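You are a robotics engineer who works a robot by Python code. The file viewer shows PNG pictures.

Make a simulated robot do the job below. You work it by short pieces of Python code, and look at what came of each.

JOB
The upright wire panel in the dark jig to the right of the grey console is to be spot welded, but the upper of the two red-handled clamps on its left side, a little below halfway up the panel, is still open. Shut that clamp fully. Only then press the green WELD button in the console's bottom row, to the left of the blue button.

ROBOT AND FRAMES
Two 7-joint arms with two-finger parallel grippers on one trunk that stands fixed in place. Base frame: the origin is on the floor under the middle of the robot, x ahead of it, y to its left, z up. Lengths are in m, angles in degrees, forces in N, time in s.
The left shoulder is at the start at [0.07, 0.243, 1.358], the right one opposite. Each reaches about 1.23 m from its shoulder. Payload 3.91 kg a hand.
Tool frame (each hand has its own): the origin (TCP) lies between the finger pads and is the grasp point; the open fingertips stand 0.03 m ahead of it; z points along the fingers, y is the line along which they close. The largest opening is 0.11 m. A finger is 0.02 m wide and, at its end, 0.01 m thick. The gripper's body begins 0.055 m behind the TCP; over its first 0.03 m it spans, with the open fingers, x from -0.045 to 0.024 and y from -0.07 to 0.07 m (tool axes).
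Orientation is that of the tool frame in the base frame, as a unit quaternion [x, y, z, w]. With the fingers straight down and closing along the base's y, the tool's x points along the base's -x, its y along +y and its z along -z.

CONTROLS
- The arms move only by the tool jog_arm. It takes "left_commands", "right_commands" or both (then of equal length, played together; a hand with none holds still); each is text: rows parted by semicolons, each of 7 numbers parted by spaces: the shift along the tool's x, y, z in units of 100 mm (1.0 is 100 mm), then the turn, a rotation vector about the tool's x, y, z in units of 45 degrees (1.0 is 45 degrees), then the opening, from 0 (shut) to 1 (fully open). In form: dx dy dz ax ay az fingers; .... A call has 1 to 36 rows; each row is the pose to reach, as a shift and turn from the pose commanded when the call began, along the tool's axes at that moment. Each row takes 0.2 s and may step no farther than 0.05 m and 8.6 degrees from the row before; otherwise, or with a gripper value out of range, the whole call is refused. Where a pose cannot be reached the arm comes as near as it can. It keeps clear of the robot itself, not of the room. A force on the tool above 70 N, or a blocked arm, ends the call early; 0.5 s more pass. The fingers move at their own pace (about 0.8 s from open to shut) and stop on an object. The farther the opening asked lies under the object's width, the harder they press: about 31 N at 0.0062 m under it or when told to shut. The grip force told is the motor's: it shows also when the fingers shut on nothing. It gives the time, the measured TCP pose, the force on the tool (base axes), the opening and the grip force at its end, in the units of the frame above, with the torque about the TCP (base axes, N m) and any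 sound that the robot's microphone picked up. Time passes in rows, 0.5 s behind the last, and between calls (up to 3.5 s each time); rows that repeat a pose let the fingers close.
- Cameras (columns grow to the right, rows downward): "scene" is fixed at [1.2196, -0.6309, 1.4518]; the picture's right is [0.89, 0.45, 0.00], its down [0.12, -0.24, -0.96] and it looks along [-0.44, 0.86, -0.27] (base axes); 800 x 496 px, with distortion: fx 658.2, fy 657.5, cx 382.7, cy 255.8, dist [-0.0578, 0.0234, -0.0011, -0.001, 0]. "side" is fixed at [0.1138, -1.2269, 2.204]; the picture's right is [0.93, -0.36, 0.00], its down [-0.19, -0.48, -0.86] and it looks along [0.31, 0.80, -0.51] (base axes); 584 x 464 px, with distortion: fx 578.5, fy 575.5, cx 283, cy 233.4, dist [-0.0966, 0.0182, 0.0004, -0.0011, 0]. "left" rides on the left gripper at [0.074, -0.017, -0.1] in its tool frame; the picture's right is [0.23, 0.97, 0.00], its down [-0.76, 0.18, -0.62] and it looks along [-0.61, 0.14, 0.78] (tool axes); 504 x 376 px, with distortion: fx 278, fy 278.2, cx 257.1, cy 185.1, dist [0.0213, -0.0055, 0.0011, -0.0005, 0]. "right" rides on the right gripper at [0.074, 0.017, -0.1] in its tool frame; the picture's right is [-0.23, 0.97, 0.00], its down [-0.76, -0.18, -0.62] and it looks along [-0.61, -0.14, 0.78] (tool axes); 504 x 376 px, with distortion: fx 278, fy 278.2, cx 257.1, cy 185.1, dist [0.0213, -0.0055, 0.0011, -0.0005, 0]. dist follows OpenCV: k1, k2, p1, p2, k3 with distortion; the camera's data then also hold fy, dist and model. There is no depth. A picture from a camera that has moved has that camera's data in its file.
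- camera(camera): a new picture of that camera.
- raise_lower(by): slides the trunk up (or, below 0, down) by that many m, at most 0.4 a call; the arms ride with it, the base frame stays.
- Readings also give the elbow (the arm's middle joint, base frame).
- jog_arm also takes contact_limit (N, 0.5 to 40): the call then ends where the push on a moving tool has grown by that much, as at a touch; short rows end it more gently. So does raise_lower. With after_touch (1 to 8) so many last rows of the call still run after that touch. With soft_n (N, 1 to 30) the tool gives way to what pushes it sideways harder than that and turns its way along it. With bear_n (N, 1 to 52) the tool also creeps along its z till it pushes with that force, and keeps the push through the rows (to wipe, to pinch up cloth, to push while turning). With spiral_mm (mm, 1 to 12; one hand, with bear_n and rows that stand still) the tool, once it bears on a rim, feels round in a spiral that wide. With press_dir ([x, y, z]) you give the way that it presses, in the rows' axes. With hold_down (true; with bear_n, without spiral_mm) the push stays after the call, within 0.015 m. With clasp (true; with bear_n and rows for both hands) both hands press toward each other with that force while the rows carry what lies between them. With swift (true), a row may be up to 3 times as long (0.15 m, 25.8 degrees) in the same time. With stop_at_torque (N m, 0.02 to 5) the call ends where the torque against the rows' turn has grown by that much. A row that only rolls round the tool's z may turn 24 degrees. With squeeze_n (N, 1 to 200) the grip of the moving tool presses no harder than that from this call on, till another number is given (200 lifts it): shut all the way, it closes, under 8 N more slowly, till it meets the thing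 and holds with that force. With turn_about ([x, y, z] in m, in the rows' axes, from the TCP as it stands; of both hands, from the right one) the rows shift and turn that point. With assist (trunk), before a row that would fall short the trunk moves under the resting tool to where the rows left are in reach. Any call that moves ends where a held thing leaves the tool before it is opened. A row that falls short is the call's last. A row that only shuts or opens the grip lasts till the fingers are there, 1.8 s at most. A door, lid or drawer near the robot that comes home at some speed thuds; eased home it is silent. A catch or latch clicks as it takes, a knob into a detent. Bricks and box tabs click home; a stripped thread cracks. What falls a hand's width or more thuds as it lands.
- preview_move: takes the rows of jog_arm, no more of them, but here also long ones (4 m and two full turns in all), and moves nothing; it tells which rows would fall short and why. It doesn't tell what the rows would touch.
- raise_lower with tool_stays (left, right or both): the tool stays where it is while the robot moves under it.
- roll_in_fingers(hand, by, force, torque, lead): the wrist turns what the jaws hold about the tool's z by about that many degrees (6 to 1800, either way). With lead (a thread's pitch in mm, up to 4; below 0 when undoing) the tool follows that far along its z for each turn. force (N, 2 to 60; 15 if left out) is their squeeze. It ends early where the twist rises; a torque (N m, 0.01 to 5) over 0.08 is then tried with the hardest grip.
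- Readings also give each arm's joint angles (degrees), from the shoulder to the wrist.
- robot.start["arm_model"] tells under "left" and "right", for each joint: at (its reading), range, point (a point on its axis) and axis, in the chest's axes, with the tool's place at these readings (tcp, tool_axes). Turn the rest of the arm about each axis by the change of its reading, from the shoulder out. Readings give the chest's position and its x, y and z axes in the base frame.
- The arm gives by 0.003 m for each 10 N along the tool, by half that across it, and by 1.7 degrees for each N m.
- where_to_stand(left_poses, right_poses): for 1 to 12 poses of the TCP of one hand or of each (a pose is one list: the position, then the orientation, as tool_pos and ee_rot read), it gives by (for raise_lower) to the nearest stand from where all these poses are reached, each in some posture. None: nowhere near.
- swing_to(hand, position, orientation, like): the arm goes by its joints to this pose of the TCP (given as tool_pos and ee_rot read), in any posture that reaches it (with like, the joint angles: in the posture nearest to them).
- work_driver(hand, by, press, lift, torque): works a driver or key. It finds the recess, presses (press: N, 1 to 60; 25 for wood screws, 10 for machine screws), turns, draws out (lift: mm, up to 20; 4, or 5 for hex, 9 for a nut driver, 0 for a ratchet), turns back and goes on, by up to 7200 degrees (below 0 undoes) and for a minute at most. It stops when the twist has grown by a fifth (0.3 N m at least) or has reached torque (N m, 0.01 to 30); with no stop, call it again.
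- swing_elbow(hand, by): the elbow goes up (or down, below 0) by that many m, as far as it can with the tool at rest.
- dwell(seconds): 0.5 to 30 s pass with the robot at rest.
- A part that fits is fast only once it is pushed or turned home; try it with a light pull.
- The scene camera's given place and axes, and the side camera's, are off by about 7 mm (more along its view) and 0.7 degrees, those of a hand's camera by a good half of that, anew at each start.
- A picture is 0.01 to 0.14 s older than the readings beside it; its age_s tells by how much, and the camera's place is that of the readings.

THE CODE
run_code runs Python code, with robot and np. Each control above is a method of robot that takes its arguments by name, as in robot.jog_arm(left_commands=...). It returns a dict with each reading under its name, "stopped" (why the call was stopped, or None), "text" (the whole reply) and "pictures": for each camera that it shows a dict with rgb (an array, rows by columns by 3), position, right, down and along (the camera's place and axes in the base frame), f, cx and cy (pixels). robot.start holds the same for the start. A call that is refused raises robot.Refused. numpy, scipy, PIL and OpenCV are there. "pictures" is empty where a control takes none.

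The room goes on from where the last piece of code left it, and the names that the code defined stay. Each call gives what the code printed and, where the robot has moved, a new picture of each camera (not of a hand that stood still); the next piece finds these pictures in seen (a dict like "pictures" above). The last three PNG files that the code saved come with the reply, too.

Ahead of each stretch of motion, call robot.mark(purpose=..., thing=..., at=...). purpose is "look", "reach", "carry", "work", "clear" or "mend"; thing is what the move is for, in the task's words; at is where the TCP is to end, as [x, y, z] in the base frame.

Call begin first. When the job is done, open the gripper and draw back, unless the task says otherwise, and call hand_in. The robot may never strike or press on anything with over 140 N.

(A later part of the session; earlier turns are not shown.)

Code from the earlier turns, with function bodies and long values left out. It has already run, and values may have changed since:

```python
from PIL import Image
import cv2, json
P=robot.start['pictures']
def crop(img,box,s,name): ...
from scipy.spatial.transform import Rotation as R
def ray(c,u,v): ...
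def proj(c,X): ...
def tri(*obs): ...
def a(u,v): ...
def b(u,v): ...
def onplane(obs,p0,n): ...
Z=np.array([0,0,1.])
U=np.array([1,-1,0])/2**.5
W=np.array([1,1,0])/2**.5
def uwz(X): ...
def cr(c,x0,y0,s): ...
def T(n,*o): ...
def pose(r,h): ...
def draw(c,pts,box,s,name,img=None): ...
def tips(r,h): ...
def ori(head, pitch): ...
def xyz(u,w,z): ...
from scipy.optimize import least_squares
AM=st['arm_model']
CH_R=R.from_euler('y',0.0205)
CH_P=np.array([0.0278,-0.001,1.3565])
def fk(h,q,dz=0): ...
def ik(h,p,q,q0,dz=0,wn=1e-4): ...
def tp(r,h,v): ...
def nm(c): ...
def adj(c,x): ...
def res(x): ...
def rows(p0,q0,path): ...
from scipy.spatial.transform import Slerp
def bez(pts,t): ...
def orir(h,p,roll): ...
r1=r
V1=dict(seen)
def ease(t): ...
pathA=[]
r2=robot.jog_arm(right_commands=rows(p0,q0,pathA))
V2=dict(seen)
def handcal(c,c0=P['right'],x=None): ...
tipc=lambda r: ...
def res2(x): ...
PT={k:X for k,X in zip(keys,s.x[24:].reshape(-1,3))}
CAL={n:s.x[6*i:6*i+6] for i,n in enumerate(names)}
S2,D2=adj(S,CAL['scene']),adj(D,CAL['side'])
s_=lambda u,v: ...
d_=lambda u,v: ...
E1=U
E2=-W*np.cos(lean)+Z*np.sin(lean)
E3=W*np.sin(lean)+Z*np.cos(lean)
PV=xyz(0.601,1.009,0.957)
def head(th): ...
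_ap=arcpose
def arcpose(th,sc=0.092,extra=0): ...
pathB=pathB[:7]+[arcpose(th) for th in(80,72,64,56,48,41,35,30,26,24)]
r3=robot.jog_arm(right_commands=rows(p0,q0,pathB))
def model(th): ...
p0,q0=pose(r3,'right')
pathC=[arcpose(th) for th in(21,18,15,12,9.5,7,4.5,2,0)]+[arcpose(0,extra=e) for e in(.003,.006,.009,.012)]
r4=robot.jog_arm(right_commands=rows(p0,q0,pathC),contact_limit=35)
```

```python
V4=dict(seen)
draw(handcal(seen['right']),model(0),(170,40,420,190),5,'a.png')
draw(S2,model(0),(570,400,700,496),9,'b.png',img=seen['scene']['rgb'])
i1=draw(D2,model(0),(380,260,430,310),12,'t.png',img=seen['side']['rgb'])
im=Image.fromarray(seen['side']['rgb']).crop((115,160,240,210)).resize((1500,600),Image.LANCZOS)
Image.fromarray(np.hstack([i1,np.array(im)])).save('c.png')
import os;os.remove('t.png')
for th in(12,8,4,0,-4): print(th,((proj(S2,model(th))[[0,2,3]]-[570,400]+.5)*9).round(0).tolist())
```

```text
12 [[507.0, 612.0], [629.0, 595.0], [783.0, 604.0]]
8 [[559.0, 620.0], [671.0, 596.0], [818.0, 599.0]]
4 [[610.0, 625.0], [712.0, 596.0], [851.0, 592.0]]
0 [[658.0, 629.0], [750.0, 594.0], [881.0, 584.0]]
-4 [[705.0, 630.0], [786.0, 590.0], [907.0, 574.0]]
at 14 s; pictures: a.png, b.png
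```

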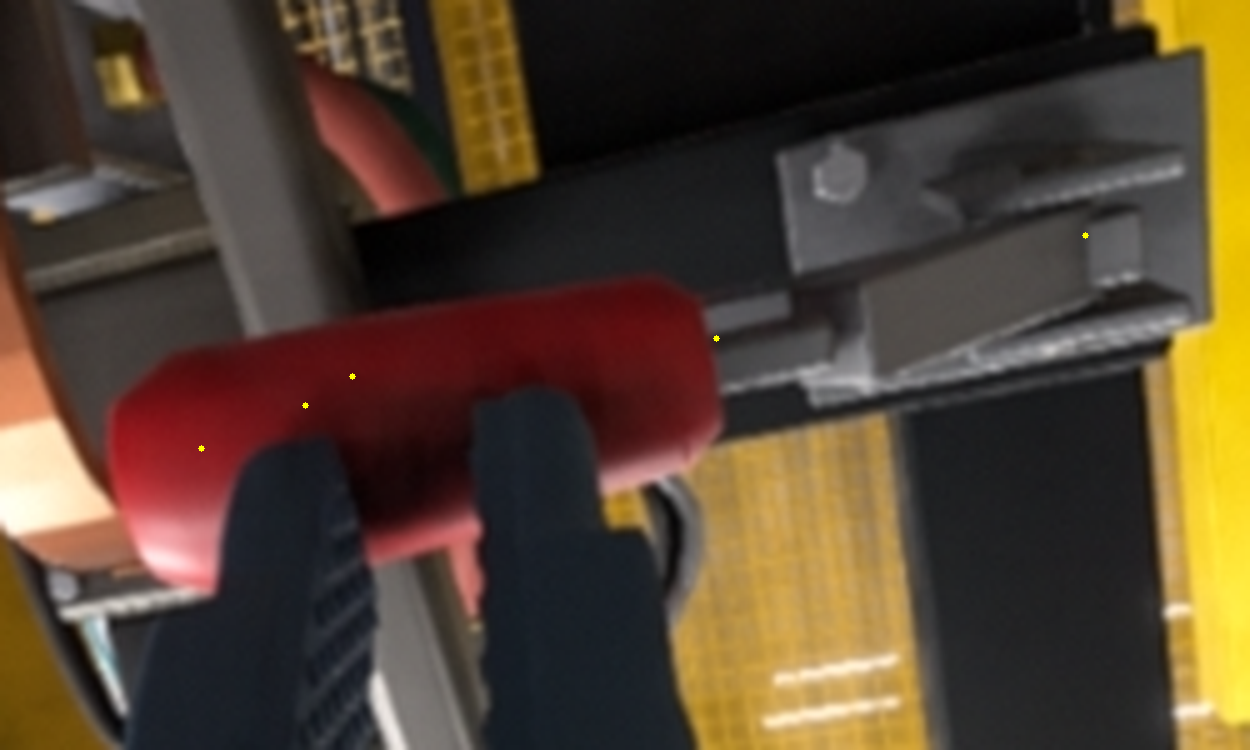

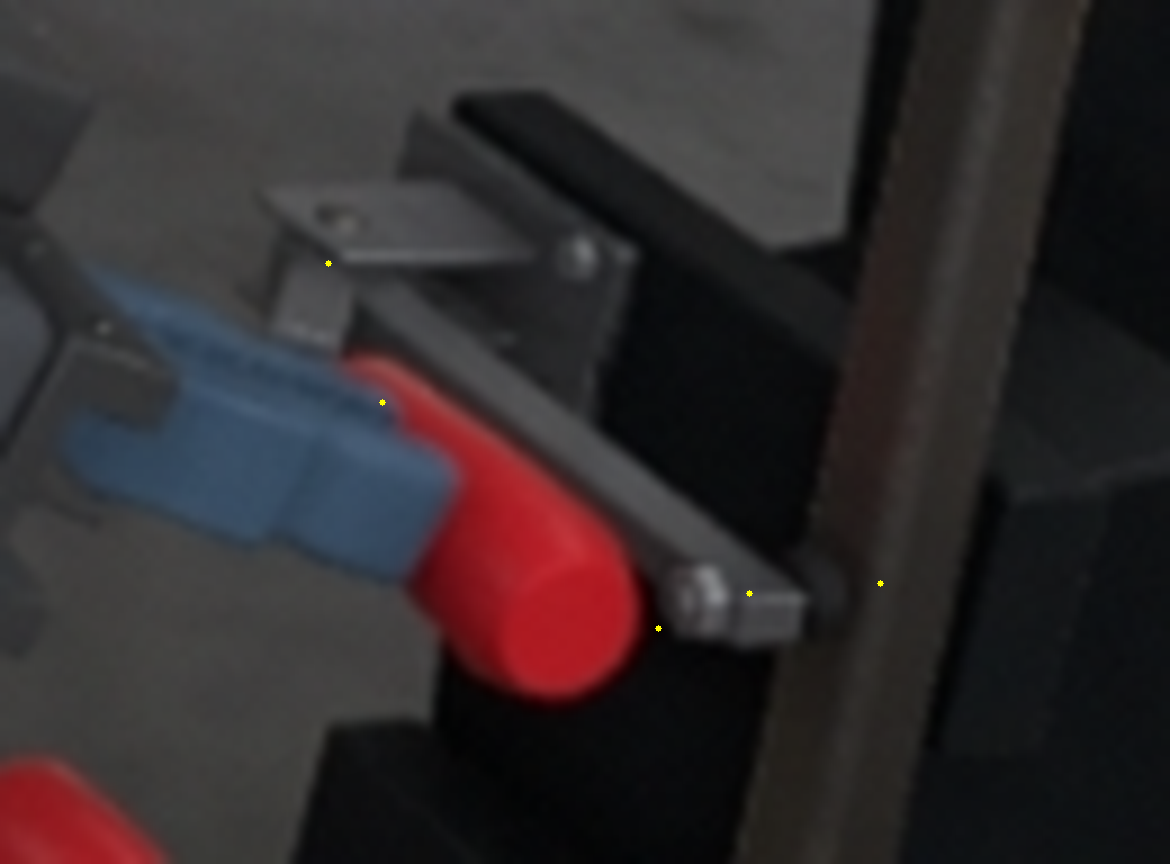

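```python
k9=cr(S2,570,400,9)
def ang(p1,p2,off):
    A_=onplane(k9(*p1),PV+off*E3,E3);B_=onplane(k9(*p2),PV+off*E3,E3);d=B_-A_
    return np.degrees(np.arctan2(d@E2,d@E1)).round(1),uwz(A_),uwz(B_)
print('bar far edge',ang((385,285),(800,597),.004))
print('bar near edge',ang((350,292),(735,598),.004))
print('plate top',ang((420,112),(632,255),.018))
print('bracket top',ang((455,103),(835,365),.02))
ims=[]
for i in range(6):
    c=robot.camera(camera='side');ims.append(c['pictures']['side']['rgb'].astype(float))
avg=np.mean(ims,0).astype(np.uint8)
def cc(img,box,s): 
    im=Image.fromarray(img).crop(box);return np.array(im.resize((im.width*s,im.height*s),Image.LANCZOS))
Image.fromarray(np.vstack([cc(V1['side']['rgb'],(115,162,240,208),9),cc(avg,(115,162,240,208),9)])).save('a.png')
Image.fromarray(np.hstack([cc(avg,(380,260,430,310),12),cc(avg,(520,288,570,338),12)])).save('b.png')
ims=[]
for i in range(6):
    c=robot.camera(camera='scene');ims.append(c['pictures']['scene']['rgb'].astype(float))
avs=np.mean(ims,0)
Image.fromarray(cc((255*(avs/255)**.55).astype(np.uint8),(620,435,690,485),16)).save('c.png')
```

```text
bar far edge (np.float64(-2.0), array([0.6157, 1.0086, 0.9611]), array([0.7099, 1.0119, 0.9606]))
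bar near edge (np.float64(-0.1), array([0.6174, 1.0006, 0.9622]), array([0.7089, 1.0007, 0.9622]))
plate top (np.float64(-4.1), array([0.5848, 1.0375, 0.9712]), array([0.6343, 1.041 , 0.9707]))
bracket top (np.float64(-2.6), array([0.5858, 1.0435, 0.9723]), array([0.6734, 1.0475, 0.9718]))
at 14 s; pictures: a.png, b.png, c.png
```

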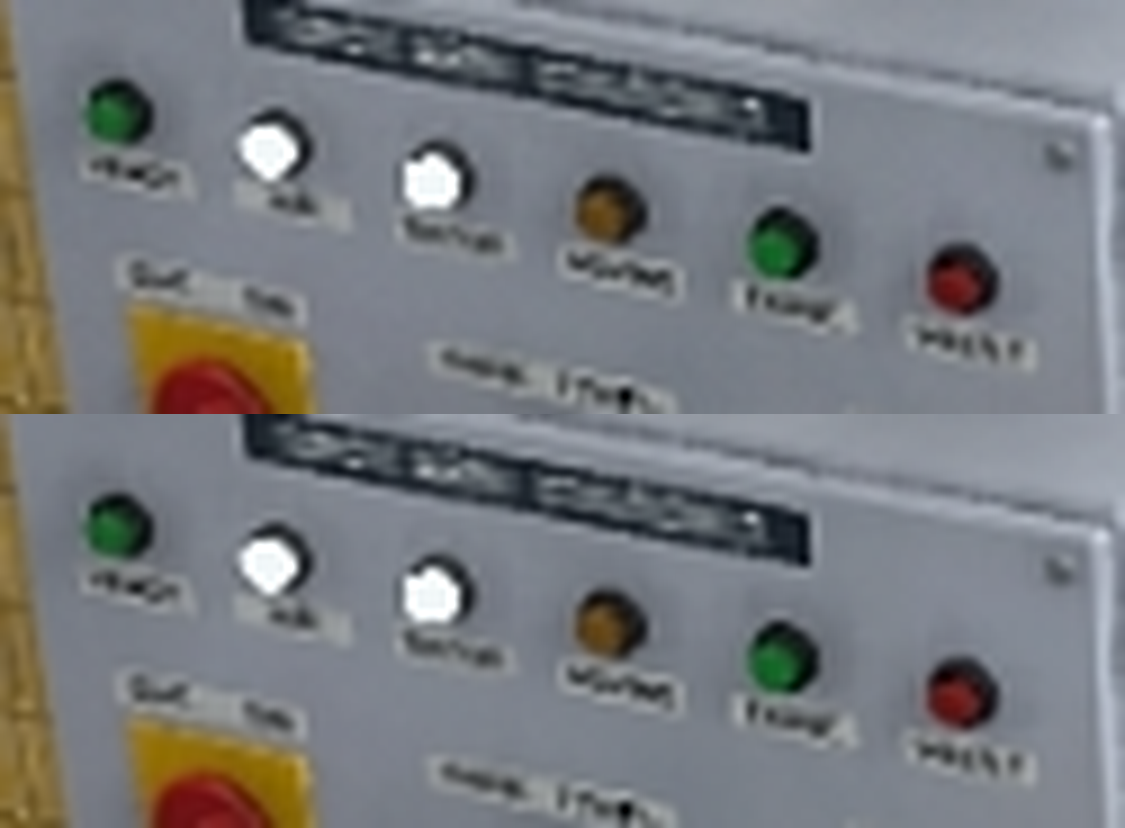

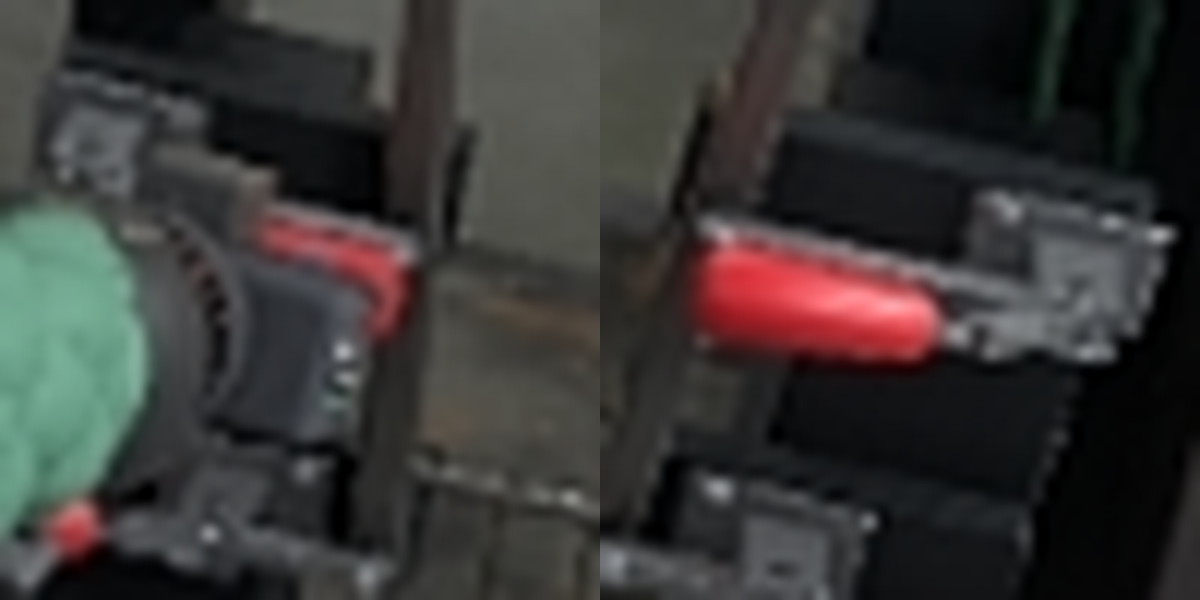

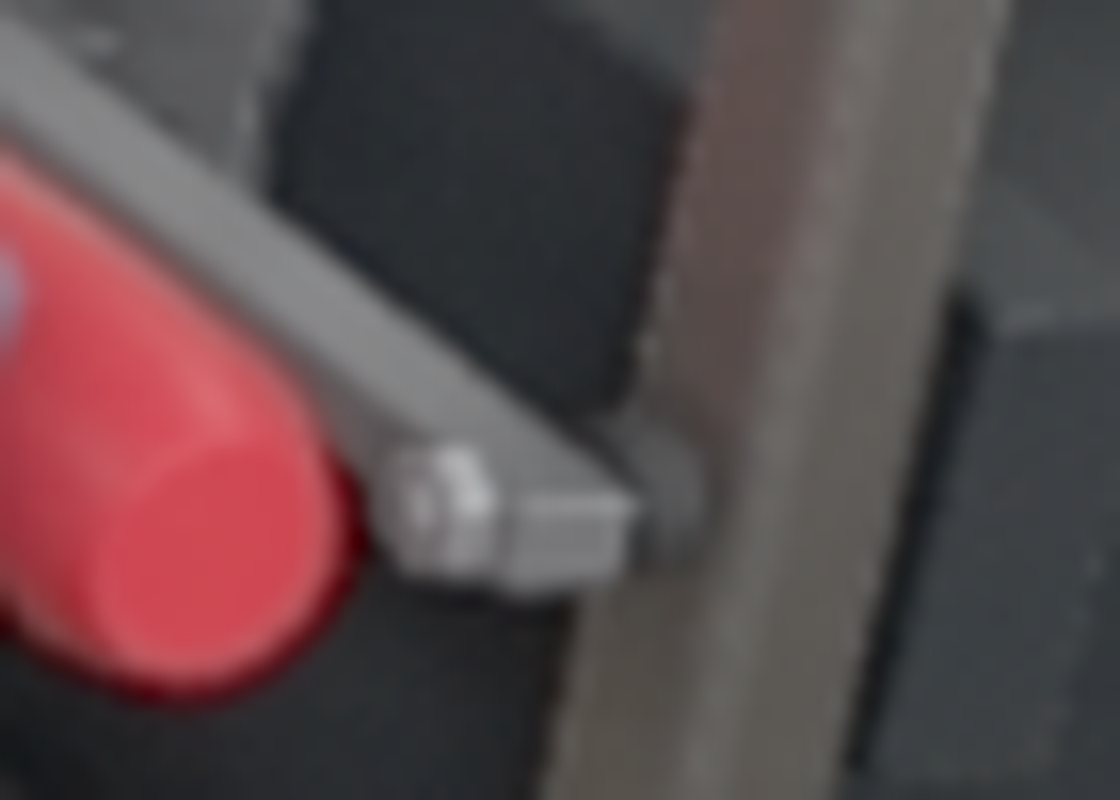

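```python
from scipy.ndimage import map_coordinates,gaussian_filter
gray=avs.mean(2)
def fitedge(img,p1,p2,sign,half=1.6,n=25):
    p1=np.array(p1,float);p2=np.array(p2,float);d=(p2-p1)/np.linalg.norm(p2-p1);nn=np.array([-d[1],d[0]])
    out=[];ts=np.linspace(-half,half,33)
    for t in np.linspace(0,1,n):
        c=p1+(p2-p1)*t;pp=c+ts[:,None]*nn
        g=np.gradient(map_coordinates(img,[pp[:,1],pp[:,0]],order=3))*sign
        g=np.clip(g-0.4*g.max(),0,None);out.append(c+nn*(g*ts).sum()/g.sum())
    out=np.array(out);m=out.mean(0);v=np.linalg.svd(out-m)[2][0];v*=np.sign(v@d);L=np.linalg.norm(p2-p1)/2
    return m-v*L,m+v*L,np.std((out-m)@np.array([-v[1],v[0]]))
def edge_ang(name,p1,p2,sign,off):
    A_,B_,e=fitedge(gray,k9(*p1)[1:],k9(*p2)[1:],sign)
    A3=onplane((S2,*A_),PV+off*E3,E3);B3=onplane((S2,*B_),PV+off*E3,E3);d=B3-A3
    print(name,np.degrees(np.arctan2(d@E2,d@E1)).round(2),'rms px',e.round(2));return A_,B_
E=[edge_ang('bar far edge',(420,308),(780,580),1,.004),
edge_ang('bar near edge',(400,332),(660,538),-1,.004),
edge_ang('bracket back edge',(560,100),(760,240),-1,.02),
edge_ang('bracket front edge',(660,245),(820,355),-1,.02),
edge_ang('plate top',(470,143),(560,205),1,.018)]
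im=cc((255*(avs/255)**.55).astype(np.uint8),(570,400,700,496),9)
for A_,B_ in E: cv2.line(im,tuple(((A_-[570,400]+.5)*9).astype(int).tolist()),tuple(((B_-[570,400]+.5)*9).astype(int).tolist()),(255,255,0),1)
Image.fromarray(im).save('a.png')
for nme,V in(('start',P),('low',V1),('now',V4)):
    I=V['side']['rgb'].astype(float);print(nme,'ready',I[174:177,127:130].mean((0,1)).round(0),'done',I[188:191,200:203].mean((0,1)).round(0),'fault',I[192:195,220:223].mean((0,1)).round(0))
# right twin on the same plane
e14=cr(D2,515,290,14)
for n_,p_ in(('twin handle end',(195,312)),('twin handle base',(462,355)),('twin bar end',(200,238)),('twin bar root',(560,310)),('twin pivot',(628,312))):
    print(n_,uwz(onplane(e14(*p_),PV+(0.008 if 'pivot' in n_ else 0.004 if 'bar' in n_ else 0)*E3,E3)))
print('this handle end',uwz(onplane(k9(565,625),PV,E3)))
```

```text
bar far edge -0.94 rms px 0.1
bar near edge -1.07 rms px 0.05
bracket back edge -0.51 rms px 0.05
bracket front edge -1.38 rms px 0.16
plate top 0.53 rms px 0.05
start ready [29. 75. 40.] done [22. 76. 35.] fault [93. 25. 25.]
low ready [30. 80. 41.] done [29. 95. 44.] fault [101.  30.  30.]
now ready [30. 79. 41.] done [30. 96. 45.] fault [103.  31.  31.]
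twin handle end [1.1191 0.9767 0.9615]
twin handle base [1.1835 0.9873 0.96  ]
twin bar end [1.1186 1.0095 0.961 ]
twin bar root [1.2063 1.0163 0.96  ]
twin pivot [1.2218 1.0163 0.964 ]
this handle end [0.7065 0.9723 0.9622]
at 14 s; pictures: a.png
```

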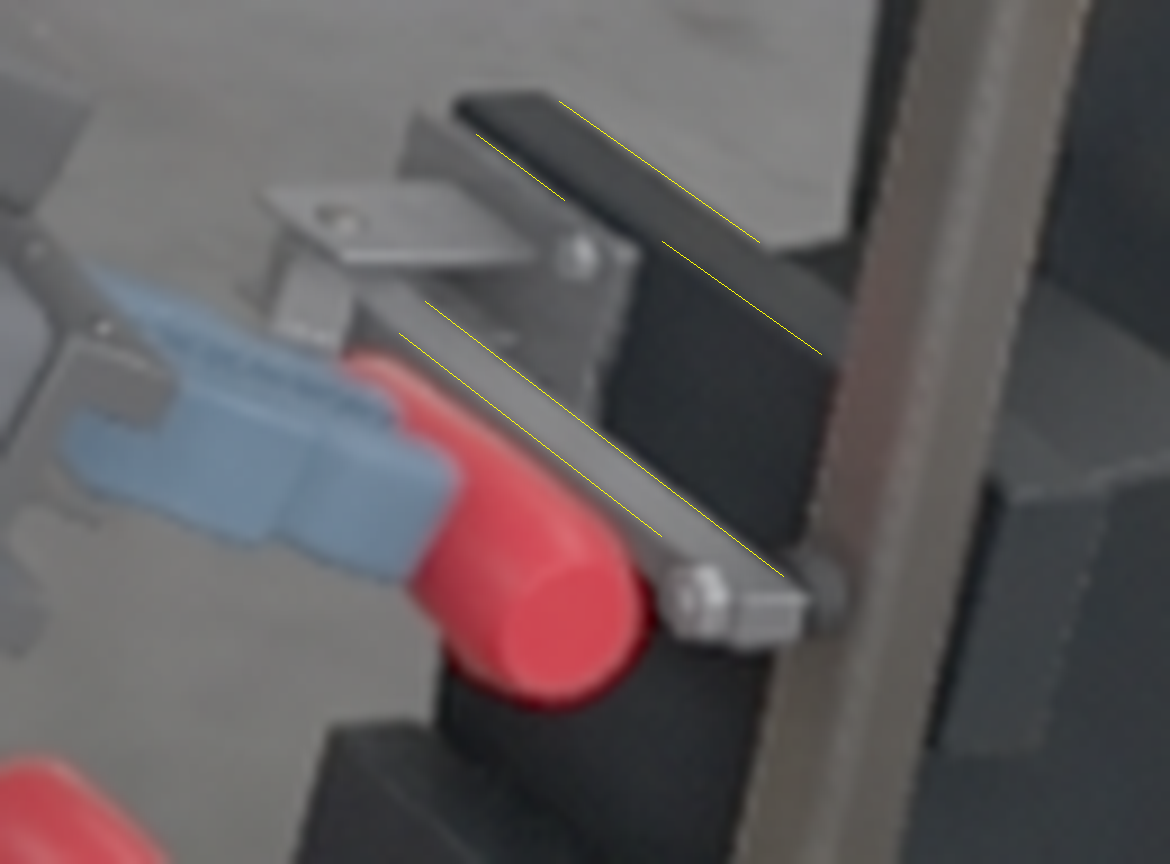

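```python
G=PT['green']
p0,q0=pose(r4,'right')
def mk(dz2,hd,pt,n1=6,n2=14,pre=0.05):
    qm=ori(40,25);pm=np.array([0.93,0.02,1.07])
    sl=Slerp([0,1],R.concatenate([q0,qm]));path=[]
    for t in np.linspace(0,1,n1+1)[1:]: path.append((bez([p0,p0+0.1*E2,pm],t),sl(t),0))
    up=np.array([0,0,-dz2])
    path.append((pm+up/2,qm,0));path.append((pm+up,qm,0))
    qb=ori(hd,pt);pb=G-pre*W-qb.apply([0,0,.03])
    sl=Slerp([0,1],R.concatenate([qm,qb]))
    for t in np.linspace(0,1,n2+1)[1:]: path.append((bez([pm,[0.72,-0.12,1.22],[0.42,0.02,1.27],pb],t)+up,sl(min(1,t*1.3)),0))
    path.append((pb+up+0.03*W,qb,0));path.append((pb+up+(pre+.012)*W,qb,0))
    return path
for dz2 in(-0.10,-0.14,-0.18):
    for hd,pt in((55,10),(60,20),(65,10),(70,20),(60,0)):
        print(dz2,hd,pt,robot.preview_move(right_commands=rows(p0,q0,mk(dz2,hd,pt)))['text'])
for hd,pt in((55,10),(60,20),(70,20)):
    q=ori(hd,pt);p=G-.05*W-q.apply([0,0,.03])
    for seed in([120,10,-80,130,-150,60,-90],[120,10,-80,130,20,-60,90]):
        x,e=ik('right',p,q,np.array(seed,float),-.34);o=fk('right',x,-.34)
        print(hd,pt,x.round(0),round(e,4),'elbow',o[2][3].round(2),'wrist',o[2][5].round(2))
```

```text
-0.1 55 10 right hand would fall short: row 18, 19, 20, 21, 22 (row 18: joint 4 at its end (1 is at the shoulder); short by 0.037 m and 1.0 degrees; another posture of the arm reaches the last pose; with assist the robot looks for a place from which the rows are in reach)
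-0.1 60 20 every row is in reach
-0.1 65 10 right hand would fall short: row 19, 20 (row 19: joint 4 at its end (1 is at the shoulder); short by 0.037 m and 1.0 degrees; another posture of the arm reaches the last pose; with assist the robot looks for a place from which the rows are in reach)
-0.1 70 20 every row is in reach
-0.1 60 0 right hand would fall short: row 17, 18, 19, 20, 21, 22, 23, 24 (row 17: joint 4 at its end (1 is at the shoulder); short by 0.01 m and 1.0 degrees; the last pose is in reach with the trunk moved by -0.05 m; with assist the robot looks for a place from which the rows are in reach)
-0.14 55 10 every row is in reach
-0.14 60 20 every row is in reach
-0.14 65 10 every row is in reach
-0.14 70 20 every row is in reach
-0.14 60 0 right hand would fall short: row 18, 19, 20, 21 (row 18: joint 4 at its end (1 is at the shoulder); short by 0.01 m and 1.0 degrees; another posture of the arm reaches the last pose; with assist the robot looks for a place from which the rows are in reach)
-0.18 55 10 every row is in reach
-0.18 60 20 every row is in reach
-0.18 65 10 every row is in reach
-0.18 70 20 every row is in reach
-0.18 60 0 every row is in reach
55 10 [ 126.    7.  -74.  137. -134.   74.  -80.] 0.0 elbow [ 0.52 -0.27  1.34] wrist [0.22 0.12 1.25]
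55 10 [126.   7. -73. 137.  46. -75. 100.] 0.0 elbow [ 0.52 -0.27  1.34] wrist [0.22 0.12 1.25]
60 20 [ 127.   10.  -72.  134. -121.   65.  -89.] 0.0 elbow [ 0.51 -0.3   1.34] wrist [0.24 0.12 1.29]
60 20 [126.  10. -72. 134.  59. -65.  91.] 0.0 elbow [ 0.51 -0.3   1.34] wrist [0.24 0.12 1.29]
70 20 [ 124.   13.  -73.  134. -120.   54.  -97.] 0.0 elbow [ 0.52 -0.33  1.32] wrist [0.27 0.1  1.29]
70 20 [124.  13. -73. 134.  60. -53.  83.] 0.0 elbow [ 0.52 -0.33  1.32] wrist [0.27 0.1  1.29]
at 14 s; pictures: scene, side
```

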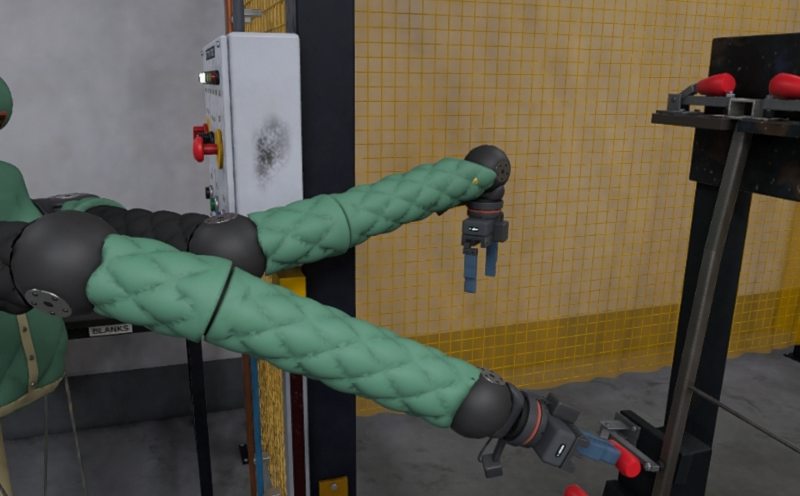

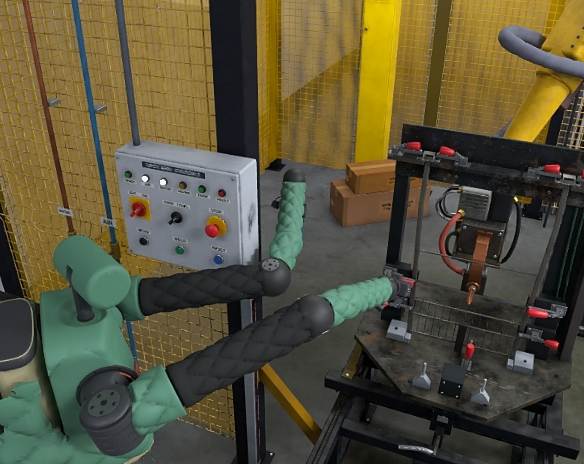

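```python
qm=ori(48,22);pm=np.array([0.70,-0.05,1.17])
sl=Slerp([0,1],R.concatenate([q0,qm]))
N=15;pathD=[]
for t in np.linspace(0,1,N+1)[1:]:
    e=ease(t);pathD.append((bez([p0,p0+0.13*E2+0.01*Z,[0.87,-0.03,1.09],pm],e),sl(e),0))
pp=np.array([p0]+[x[0] for x in pathD]);print(np.linalg.norm(np.diff(pp,axis=0),axis=1).round(3))
pv=robot.preview_move(right_commands=rows(p0,q0,pathD))['text'];print(pv)
if pv.startswith('every'):
    robot.mark(purpose="clear",thing="the shut clamp and the jig",at=[float(v) for v in pm])
    r5=robot.jog_arm(right_commands=rows(p0,q0,pathD));print(r5['text'])
```

```text
[0.014 0.021 0.027 0.034 0.039 0.044 0.048 0.05  0.05  0.048 0.045 0.041
 0.035 0.028 0.02 ]
every row is in reach
t: 18.1
left_tool_pos: [0.8558, 0.527, 1.1048]
left_ee_rot: [-0.001, 1.0, 0.001, 0.0]
left_wrist_force: [-0.2, -0.4, -0.9]
left_wrist_torque: [-0.02, -0.02, -0.02]
left_width: 0.1097
left_gripper_force: 0.0
left_joint angles: [94.8, -18.3, 81.4, 81.3, 87.5, 100.4, 116.5]
left_elbow: [0.593, 0.1057, 1.2074]
right_tool_pos: [0.6987, -0.0494, 1.1629]
right_ee_rot: [-0.333, 0.757, 0.226, 0.514]
right_wrist_force: [-0.4, -0.1, 0.2]
right_wrist_torque: [-0.03, -0.03, 0.01]
right_width: 0.0
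right_gripper_force: 0.0
right_joint angles: [119.9, 50.7, -113.6, 130.0, -140.9, 27.4, -107.4]
right_elbow: [0.3938, -0.6388, 1.3293]
right joints allow a turn about the tool's z of: [360.0, -90.0]
trunk travel left (down, up): [-0.605, 0.335]
chest position: [0.0123, -0.0014, 1.1598]
chest axes: [[0.9999, -0.0002, -0.0102], [0.0002, 1.0, 0.0016], [0.0102, -0.0016, 0.9999]]
stops so far: 1, the hardest at 91 N
at 18 s; pictures: scene, right, side
```

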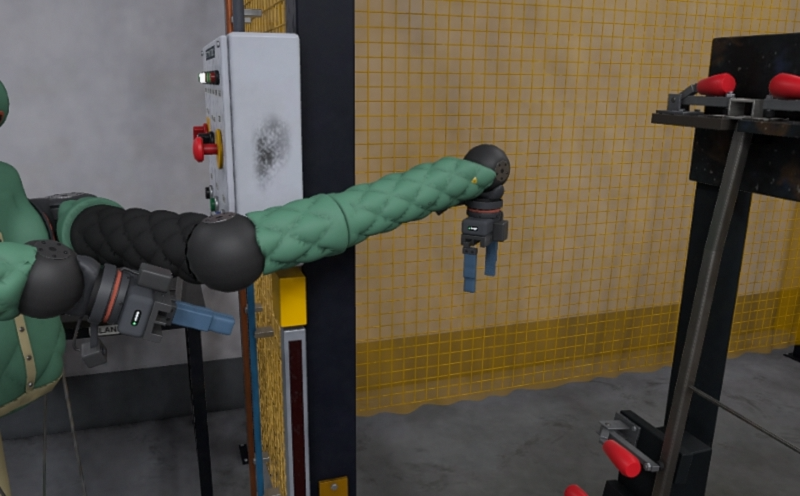

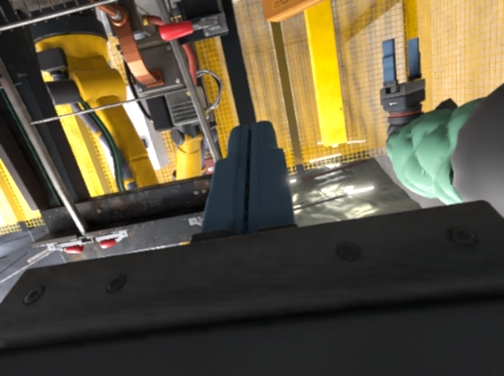

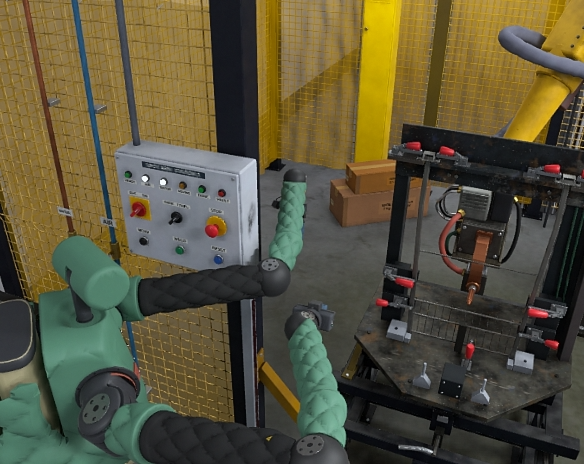

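```python
V5=dict(seen)
Image.fromarray(np.hstack([cc(V4['scene']['rgb'],(590,405,690,490),7),cc(seen['scene']['rgb'],(590,405,690,490),7)])).save('a.png')
Image.fromarray(np.vstack([cc(seen['side']['rgb'],(365,250,584,370),5),cc(seen['side']['rgb'],(110,160,329,240),5)])).save('b.png')
I=seen['side']['rgb'].astype(float);print('ready',I[174:177,127:130].mean((0,1)).round(0),'done',I[188:191,200:203].mean((0,1)).round(0),'fault',I[192:195,220:223].mean((0,1)).round(0))
print('curtain top',uwz(onplane((S2,294,332),xyz(0.24,0,0),U)),'yellow box',uwz(onplane((S2,279,277),xyz(0.24,0,0),U)),uwz(onplane((S2,306,325),xyz(0.24,0,0),U)))
print('brace top',uwz(onplane((S2,333,480),xyz(0.235,0,0),U)))
_,_,pts,axs=fk('left',r5['left_joint angles'],-0.34);print(uwz(pts))
print('gun tip',uwz(onplane(cr(D2,340,230,5)(645,372),xyz(0,1.0,0),W)))
```

```text
ready [29. 79. 42.] done [29. 96. 45.] fault [104.  31.  31.]
curtain top [0.2401 0.6171 1.0179] yellow box [0.24   0.5943 1.121 ] [0.24   0.6388 1.0286]
brace top [0.235  0.6844 0.7003]
[[-0.0512  0.1693  1.0166]
 [-0.1125  0.2306  1.0166]
 [ 0.0321  0.3031  1.0279]
 [ 0.3528  0.505   1.061 ]
 [ 0.3382  0.6655  1.0913]
 [ 0.232   0.9821  1.1524]
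 [ 0.232   0.9821  1.0975]]
gun tip [0.9156 1.     0.9173]
at 18 s; pictures: a.png, b.png
```

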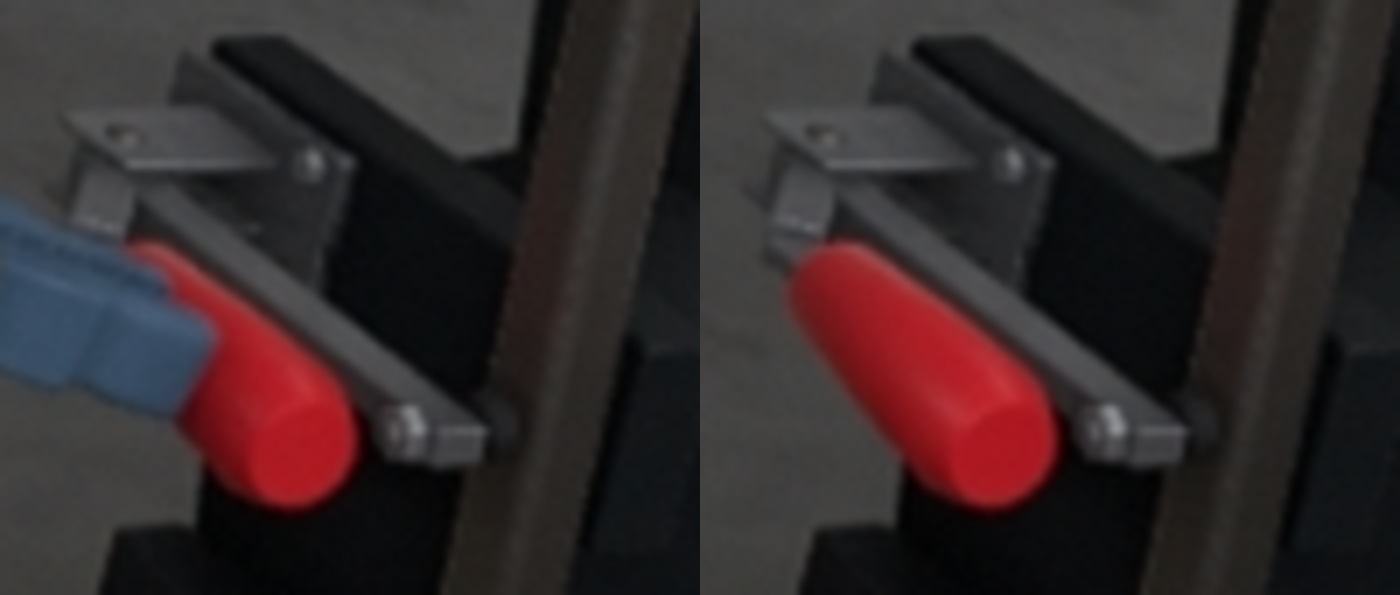

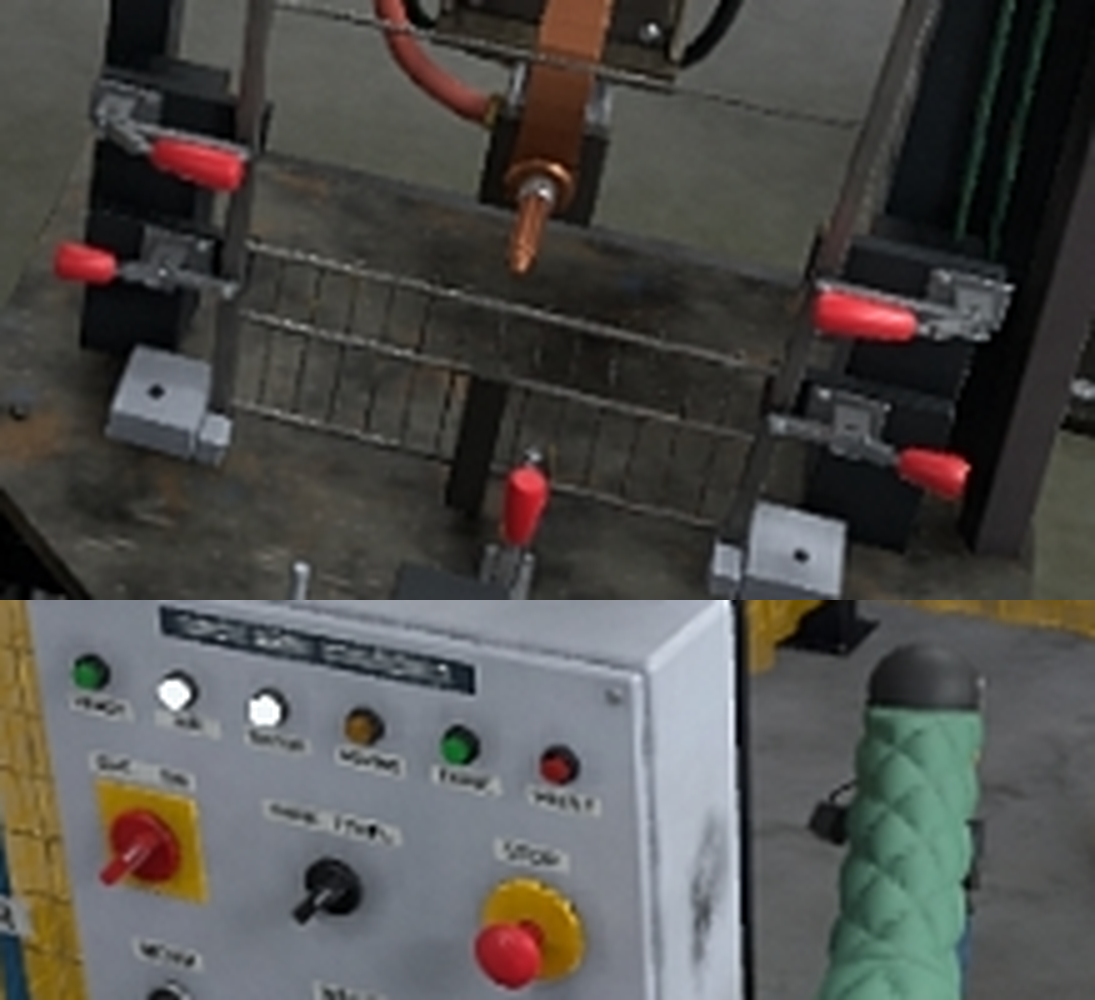

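```python
def jac(h,q,dz):
    p,Q,pts,axs=fk(h,q,dz)
    J=np.vstack([np.cross(axs,p-pts).T,axs.T]);return p,Q,J
SG={}
for h in('left','right'):
    q=np.array(AM[h]['at']);p,Q,J=jac(h,q,0);sg=[]
    for i in range(7):
        d=q.copy();d[i]+=.01;sg.append(np.sign(((fk(h,d)[1]*Q.inv()).as_rotvec())@J[3:,i]))
    SG[h]=np.array(sg)
def follow(h,q,path,dz,Wt=np.ones(7)):
    q=np.array(q,float);out=[q.copy()];rg=np.array(AM[h]['range'])
    for p,Q,_ in path:
        for it in range(25):
            pp,QQ,J=jac(h,q,dz);e=np.r_[p-pp,(Q*QQ.inv()).as_rotvec()]
            if np.linalg.norm(e)<1e-4:break
            e=e*min(1,0.03/np.linalg.norm(e));w=Wt.copy()
            for k in range(3):
                Jw=J*w;dq=np.degrees(w*(Jw.T@np.linalg.solve(Jw@Jw.T+1e-4*np.eye(6),e)))
                bad=((q+dq<rg[:,0]+1)|(q+dq>rg[:,1]-1))&(w>0)
                if not bad.any():break
                w[bad]=0
            q=q+dq
        out.append(q.copy())
    return np.array(out)
for nme,ra,rb,pth in(('A',r1,r2,pathA),('B',r2,r3,pathB),('C',r3,r4,pathC[:6]),('D',r4,r5,pathD)):
    o=follow('right',ra['right_joint angles'],pth,-0.2);print(nme,o[-1].round(0),'real',rb['right_joint angles'])
# heights of things on the floor in front
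Ra=handcal(P['right']);Rb=handcal(V1['right']);La=adj(P['left'],CAL['left']);Lb=adj(V1['left'],CAL['left'])
T('brace foot',(Ra,310,57),(Rb,319,73),(D2,316,437))
T('frame near corner',(Ra,50,127),(Rb,20,152))
T('table left corner',(La,141,60),(Lb,122,100),cr(D2,340,230,5)(78,535))
print('table front',uwz(onplane(cr(D2,340,230,5)(305,810),[0,0,.69],Z)),uwz(onplane(cr(D2,340,230,5)(735,940),[0,0,.69],Z)))
Image.fromarray(np.hstack([cc(P['right']['rgb'],(0,0,504,260),2),cc(V1['right']['rgb'],(0,0,504,260),2)])).save('a.png')
Image.fromarray(cc(V2['side']['rgb'],(200,300,584,464),4)).save('b.png')
```

```text
A [  95.   11. -105.   87. -153.   53.  -91.] real [94.9, 10.9, -103.6, 87.7, -153.6, 54.0, -92.2]
B [  95.    5. -113.   57. -130.   18. -118.] real [95.9, 5.1, -112.5, 57.9, -129.9, 18.4, -117.6]
C [  99.   -1. -127.   48. -100.    6. -135.] real [104.1, -5.4, -141.4, 48.9, -125.9, -0.4, -95.1]
D [ 125.   50. -119.  130. -142.   24. -104.] real [119.9, 50.7, -113.6, 130.0, -140.9, 27.4, -107.4]
brace foot [0.7956 0.1142 0.3826] uwz [0.4818 0.6433 0.3826] [0.0033, 0.002, 0.0052]
frame near corner [ 0.8288 -1.0377  0.4184] uwz [ 1.3198 -0.1477  0.4184] [0.0016, 0.0016]
table left corner [1.032  0.2939 0.6769] uwz [0.5219 0.9376 0.6769] [0.0159, 0.0163, 0.002]
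table front [0.7611 0.7031 0.69  ] [1.0613 0.6986 0.69  ]
at 18 s; pictures: b.png
```

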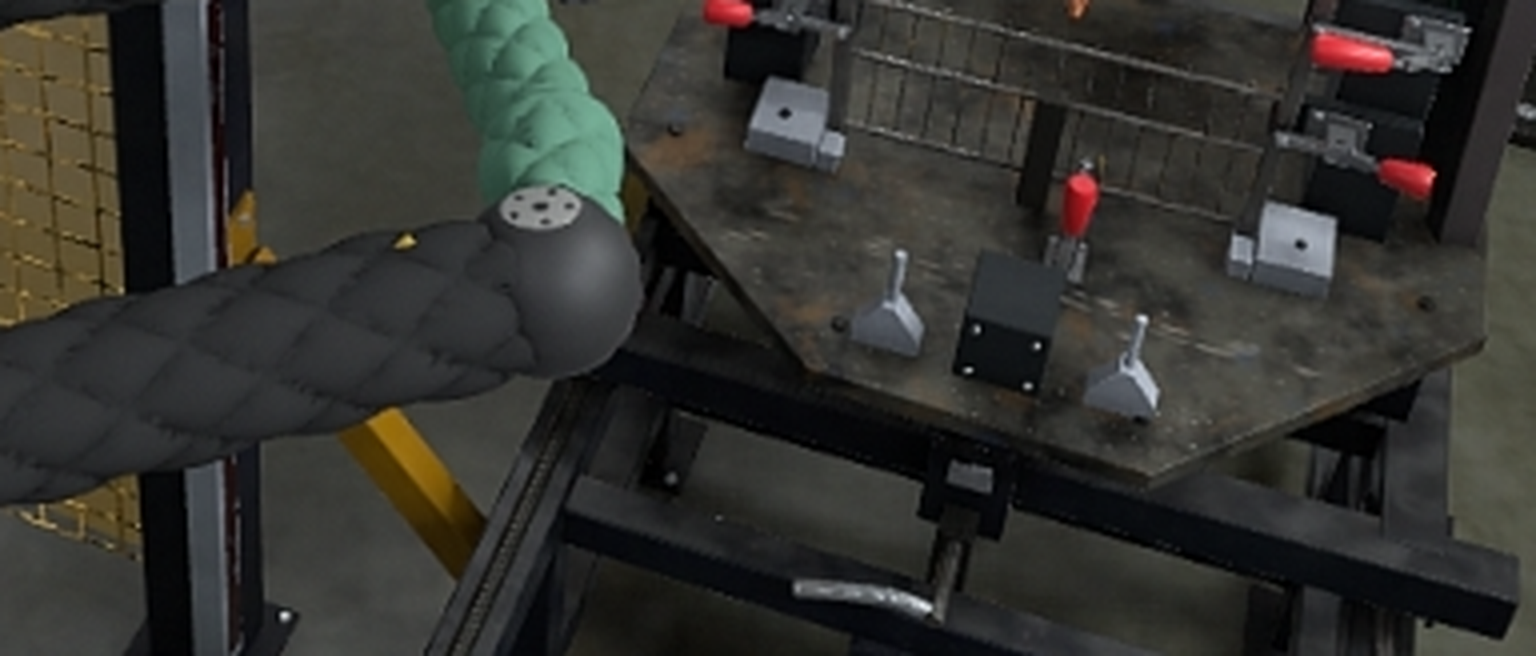

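```python
# post's right edges from both fixed cameras (vertical lines)
def vline(o1,o2):
    (a1,d1),(a2,d2)=ray(*o1),ray(*o2);t=np.linalg.solve(np.array([d1[:2],-d2[:2]]).T,(a2-a1)[:2]);return uwz(a1+t[0]*d1)[:2]
print('post rear right',vline((S2,355,100),(D2,190+202/3,300/3)),'front right',vline((S2,297,15),(D2,190+162/3,300/3)))
CR=CH_R.as_matrix()
ARM={h:(np.array(AM[h]['point']),np.array(AM[h]['axis'])/np.linalg.norm(AM[h]['axis'],axis=1)[:,None],np.array(AM[h]['at']),np.array(AM[h]['tcp']),R.from_matrix(np.array(AM[h]['tool_axes']).T).as_matrix(),np.array(AM[h]['range'])) for h in AM}
def ffk(h,q,dz):
    Pn,Ax,at,tcp,Tx,rg=ARM[h];Rr=CR;t=CH_P+[0,0,dz];pts=np.empty((7,3));axs=np.empty((7,3))
    for i in range(7):
        pts[i]=Rr@Pn[i]+t;axs[i]=Rr@Ax[i]
        Rr=Rr@cv2.Rodrigues(Ax[i]*np.radians(q[i]-at[i]))[0];t=pts[i]-Rr@Pn[i]
    return Rr@tcp+t,Rr@Tx,pts,axs
def ffollow(h,q,path,dz):
    q=np.array(q,float);out=[q.copy()]
    for p,Q in path:
        for it in range(3):
            pp,QQ,pts,axs=ffk(h,q,dz);J=np.vstack([np.cross(axs,pp-pts).T,axs.T])
            e=np.r_[p-pp,cv2.Rodrigues(Q@QQ.T)[0][:,0]]*(0.5 if it==0 else 1)
            q=q+np.degrees(J.T@np.linalg.solve(J@J.T+1e-4*np.eye(6),e))
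        out.append(q.copy())
    return np.array(out)
def spheres(h,q,dz):
    p,Q,pts,axs=ffk(h,q,dz);t=np.linspace(0,1,14)[:,None]
    C=[pts[1]+(pts[3]-pts[1])*t,pts[3]+(pts[5]-pts[3])*t,pts[3][None],pts[5]+(p-pts[5])*np.array([[.3],[.55]]),
       p+np.array([[-.01,.05,-.07],[-.01,-.05,-.07],[0,.06,.02],[0,-.06,.02],[0,.06,-.02],[0,-.06,-.02],[.074,-.017 if h=='left' else .017,-.1]])@Q.T]
    Rr=np.r_[np.full(14,.058),np.linspace(.057,.043,14),.066,.045,.045,.038,.038,.014,.014,.016,.016,.03]
    return np.vstack(C),Rr
BOX=np.array([[-.18,.248,.52,.637,1.145,1.513],[.15,.245,.59,.64,1.025,1.125],[.19,.245,.595,.64,0,1.02],[.13,.228,.637,.735,0,2.5],[-1.5,.13,.62,.72,0,2.5],
 [.153,.193,.472,.52,1.315,1.356],[-.12,.187,.50,.52,1.2,1.23],[-.14,.045,.475,.52,1.31,1.37],[.5,1.3,.7,1.3,0,.78],[.45,1.4,-.2,1.5,0,.55],[.2,.36,.64,.72,0,.70],[.55,1.3,.93,1.25,0,1.55]])
M3=np.array([U,W,Z])
def clear(C,Rr):
    X=C@M3.T;d=np.maximum(np.maximum(BOX[None,:,0::2]-X[:,None],X[:,None]-BOX[None,:,1::2]),0)
    return np.linalg.norm(d,axis=2)-Rr[:,None]
qL=np.array(r5['left_joint angles']);qR=np.array(r5['right_joint angles'])
print('now',clear(*spheres('left',qL,-.2)).min(0).round(3))
pL0,QL0,_,_=ffk('left',qL,-.2);print(pL0,r5['left_tool_pos'])
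NL=24;TS=np.array([ease(t) for t in np.linspace(0,1,NL+1)[1:]])
def lpath(x):
    c1,c2,c3=pL0+x[0:3],pL0+x[3:6],pL0+x[6:9];out=[]
    for t in TS:
        rv=2*t*(1-t)*x[9:12]+t*t*x[12:15]
        out.append((bez([pL0,c1,c2,c3],t),cv2.Rodrigues(rv)[0]@QL0))
    return out
CRt,RRt=spheres('right',qR,-.2)
def evalL(x,verbose=False):
    path=lpath(x);Qs=ffollow('left',qL,path,-.2);rg=ARM['left'][5];r=[]
    c0=clear(*spheres('left',qL,-.2)).min(0)
    for i,q in enumerate(Qs[1:]):
        C,Rr=spheres('left',q,-.2);c=clear(C,Rr).min(0)
        need=np.minimum(c0+0.06*min(1,TS[i]/.35),0.07)
        dr=(np.linalg.norm(C[8:,None]-CRt[None,14:],axis=2)-Rr[8:,None]-RRt[None,14:]).min()
        mg=np.minimum(q-rg[:,0],rg[:,1]-q)
        r+=list(30*np.maximum(need-c,0))+[20*max(0,.07-dr)]+list(.2*np.maximum(np.array([8,4,8,10,12,10,10])-mg,0))+[.05*max(0,30-abs(q[5]))]
        if verbose: print(i,q.round(0),'clear',c.min().round(3),c.argmin(),'right',dr.round(2),'tcp',uwz(path[i][0]).round(2),'elb',uwz(C[13]).round(2))
    r+=list(30*np.maximum(C@W+Rr-0.59,0))+[.1*max(0,Qs[-1][0]-55)]
    pp=np.array([pL0]+[p for p,_ in path])
    r+=list(np.diff(pp,axis=0).ravel()*4)+list(np.radians(np.diff(Qs,axis=0)).ravel()*.8)
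    return np.array(r)
best=None
for x0 in([.1,-.15,-.08,.05,-.4,-.3,-.25,-.55,-.38,0,0,-.3,0,0,-.6],[.1,-.15,-.05,.1,-.4,-.25,-.15,-.6,-.35,0,-.3,-.3,0,-.6,-.6]):
    s=least_squares(evalL,np.array(x0),diff_step=None,max_nfev=30,x_scale=np.r_[np.full(9,.1),np.full(6,.3)])
    print(s.cost,s.x.round(3))
    if best is None or s.cost<best.cost: best=s
_=evalL(best.x,True)
```

```text
post rear right [0.2034 0.7399] front right [0.2089 0.6419]
now [0.008 0.072 0.16  0.016 0.114 0.08  0.025 0.128 0.363 0.547 0.427 0.237]
[0.85864774 0.53021754 1.10244585] [0.8558, 0.527, 1.1048]
43.0219617169588 [ 0.305 -0.191  0.094  0.059  0.625  0.09  -0.11  -0.631 -0.748  2.8
  2.13  -3.512 -1.513  0.035  0.359]
36.33323815533009 [-0.039 -0.081 -0.24   0.182  0.33  -0.232  0.095 -0.897 -0.224  1.427
  1.383 -0.912 -1.717 -1.292 -1.526]
0 [ 93. -19.  80.  81.  85.  99. 115.] clear 0.016 0 right 0.04 tcp [0.23 0.98 1.09] elb [0.36 0.5  1.18]
1 [ 91. -20.  79.  81.  83.  98. 113.] clear 0.024 0 right 0.03 tcp [0.24 0.97 1.07] elb [0.36 0.49 1.16]
2 [ 88. -21.  77.  81.  80.  96. 111.] clear 0.031 0 right 0.02 tcp [0.24 0.97 1.05] elb [0.37 0.48 1.14]
3 [ 85. -22.  76.  80.  77.  94. 109.] clear 0.039 0 right 0.03 tcp [0.24 0.97 1.03] elb [0.37 0.48 1.12]
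4 [ 83. -22.  75.  79.  75.  92. 107.] clear 0.048 0 right 0.04 tcp [0.24 0.97 1.01] elb [0.37 0.47 1.1 ]
5 [ 80. -22.  74.  78.  73.  89. 105.] clear 0.056 0 right 0.05 tcp [0.24 0.98 0.99] elb [0.37 0.47 1.08]
6 [ 78. -22.  73.  76.  72.  87. 102.] clear 0.061 1 right 0.06 tcp [0.24 0.99 0.97] elb [0.36 0.47 1.06]
7 [ 77. -21.  73.  74.  71.  85.  99.] clear 0.06 1 right 0.07 tcp [0.24 1.   0.95] elb [0.36 0.47 1.05]
8 [ 77. -21.  74.  72.  72.  84.  96.] clear 0.058 1 right 0.08 tcp [0.25 1.   0.93] elb [0.36 0.48 1.04]
9 [ 77. -20.  75.  71.  73.  83.  93.] clear 0.057 1 right 0.08 tcp [0.26 1.01 0.92] elb [0.35 0.48 1.04]
10 [ 78. -20.  77.  69.  75.  83.  89.] clear 0.055 0 right 0.08 tcp [0.27 1.02 0.91] elb [0.35 0.49 1.05]
11 [ 79. -19.  79.  68.  78.  84.  85.] clear 0.046 0 right 0.07 tcp [0.29 1.02 0.9 ] elb [0.35 0.49 1.06]
12 [ 81. -19.  83.  67.  82.  85.  81.] clear 0.038 0 right 0.06 tcp [0.32 1.01 0.89] elb [0.36 0.49 1.07]
13 [ 83. -20.  87.  66.  86.  88.  77.] clear 0.032 0 right 0.05 tcp [0.35 0.99 0.88] elb [0.36 0.49 1.09]
14 [ 86. -21.  91.  66.  91.  92.  73.] clear 0.032 0 right 0.03 tcp [0.39 0.96 0.88] elb [0.36 0.48 1.11]
15 [ 88. -22.  97.  66.  97.  96.  70.] clear 0.039 0 right 0.02 tcp [0.44 0.92 0.88] elb [0.37 0.47 1.13]
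16 [ 90. -24. 103.  66. 103. 100.  67.] clear -0.0 11 right 0.01 tcp [0.5  0.87 0.88] elb [0.38 0.46 1.14]
17 [ 92. -26. 109.  65. 110. 104.  65.] clear 0.005 11 right 0.0 tcp [0.56 0.81 0.88] elb [0.39 0.44 1.15]
18 [ 92. -27. 116.  62. 117. 107.  63.] clear 0.016 11 right -0.01 tcp [0.63 0.75 0.88] elb [0.39 0.43 1.16]
19 [ 92. -29. 122.  57. 124. 108.  61.] clear 0.038 8 right -0.01 tcp [0.7  0.68 0.88] elb [0.4  0.41 1.15]
20 [ 90. -29. 128.  48. 130. 108.  60.] clear 0.014 8 right -0.0 tcp [0.77 0.6  0.88] elb [0.4  0.41 1.13]
21 [ 85. -27. 132.  32. 134. 105.  61.] clear 0.054 8 right 0.04 tcp [0.83 0.53 0.88] elb [0.39 0.42 1.08]
22 [ 81. -28. 136.  22. 137. 104.  58.] clear 0.057 8 right 0.07 tcp [0.89 0.47 0.88] elb [0.39 0.41 1.05]
23 [ 75. -25. 137.   7. 138.  99.  58.] clear 0.088 8 right 0.12 tcp [0.93 0.42 0.88] elb [0.37 0.42 0.99]
at 18 s; pictures: none, as the robot has not moved
```

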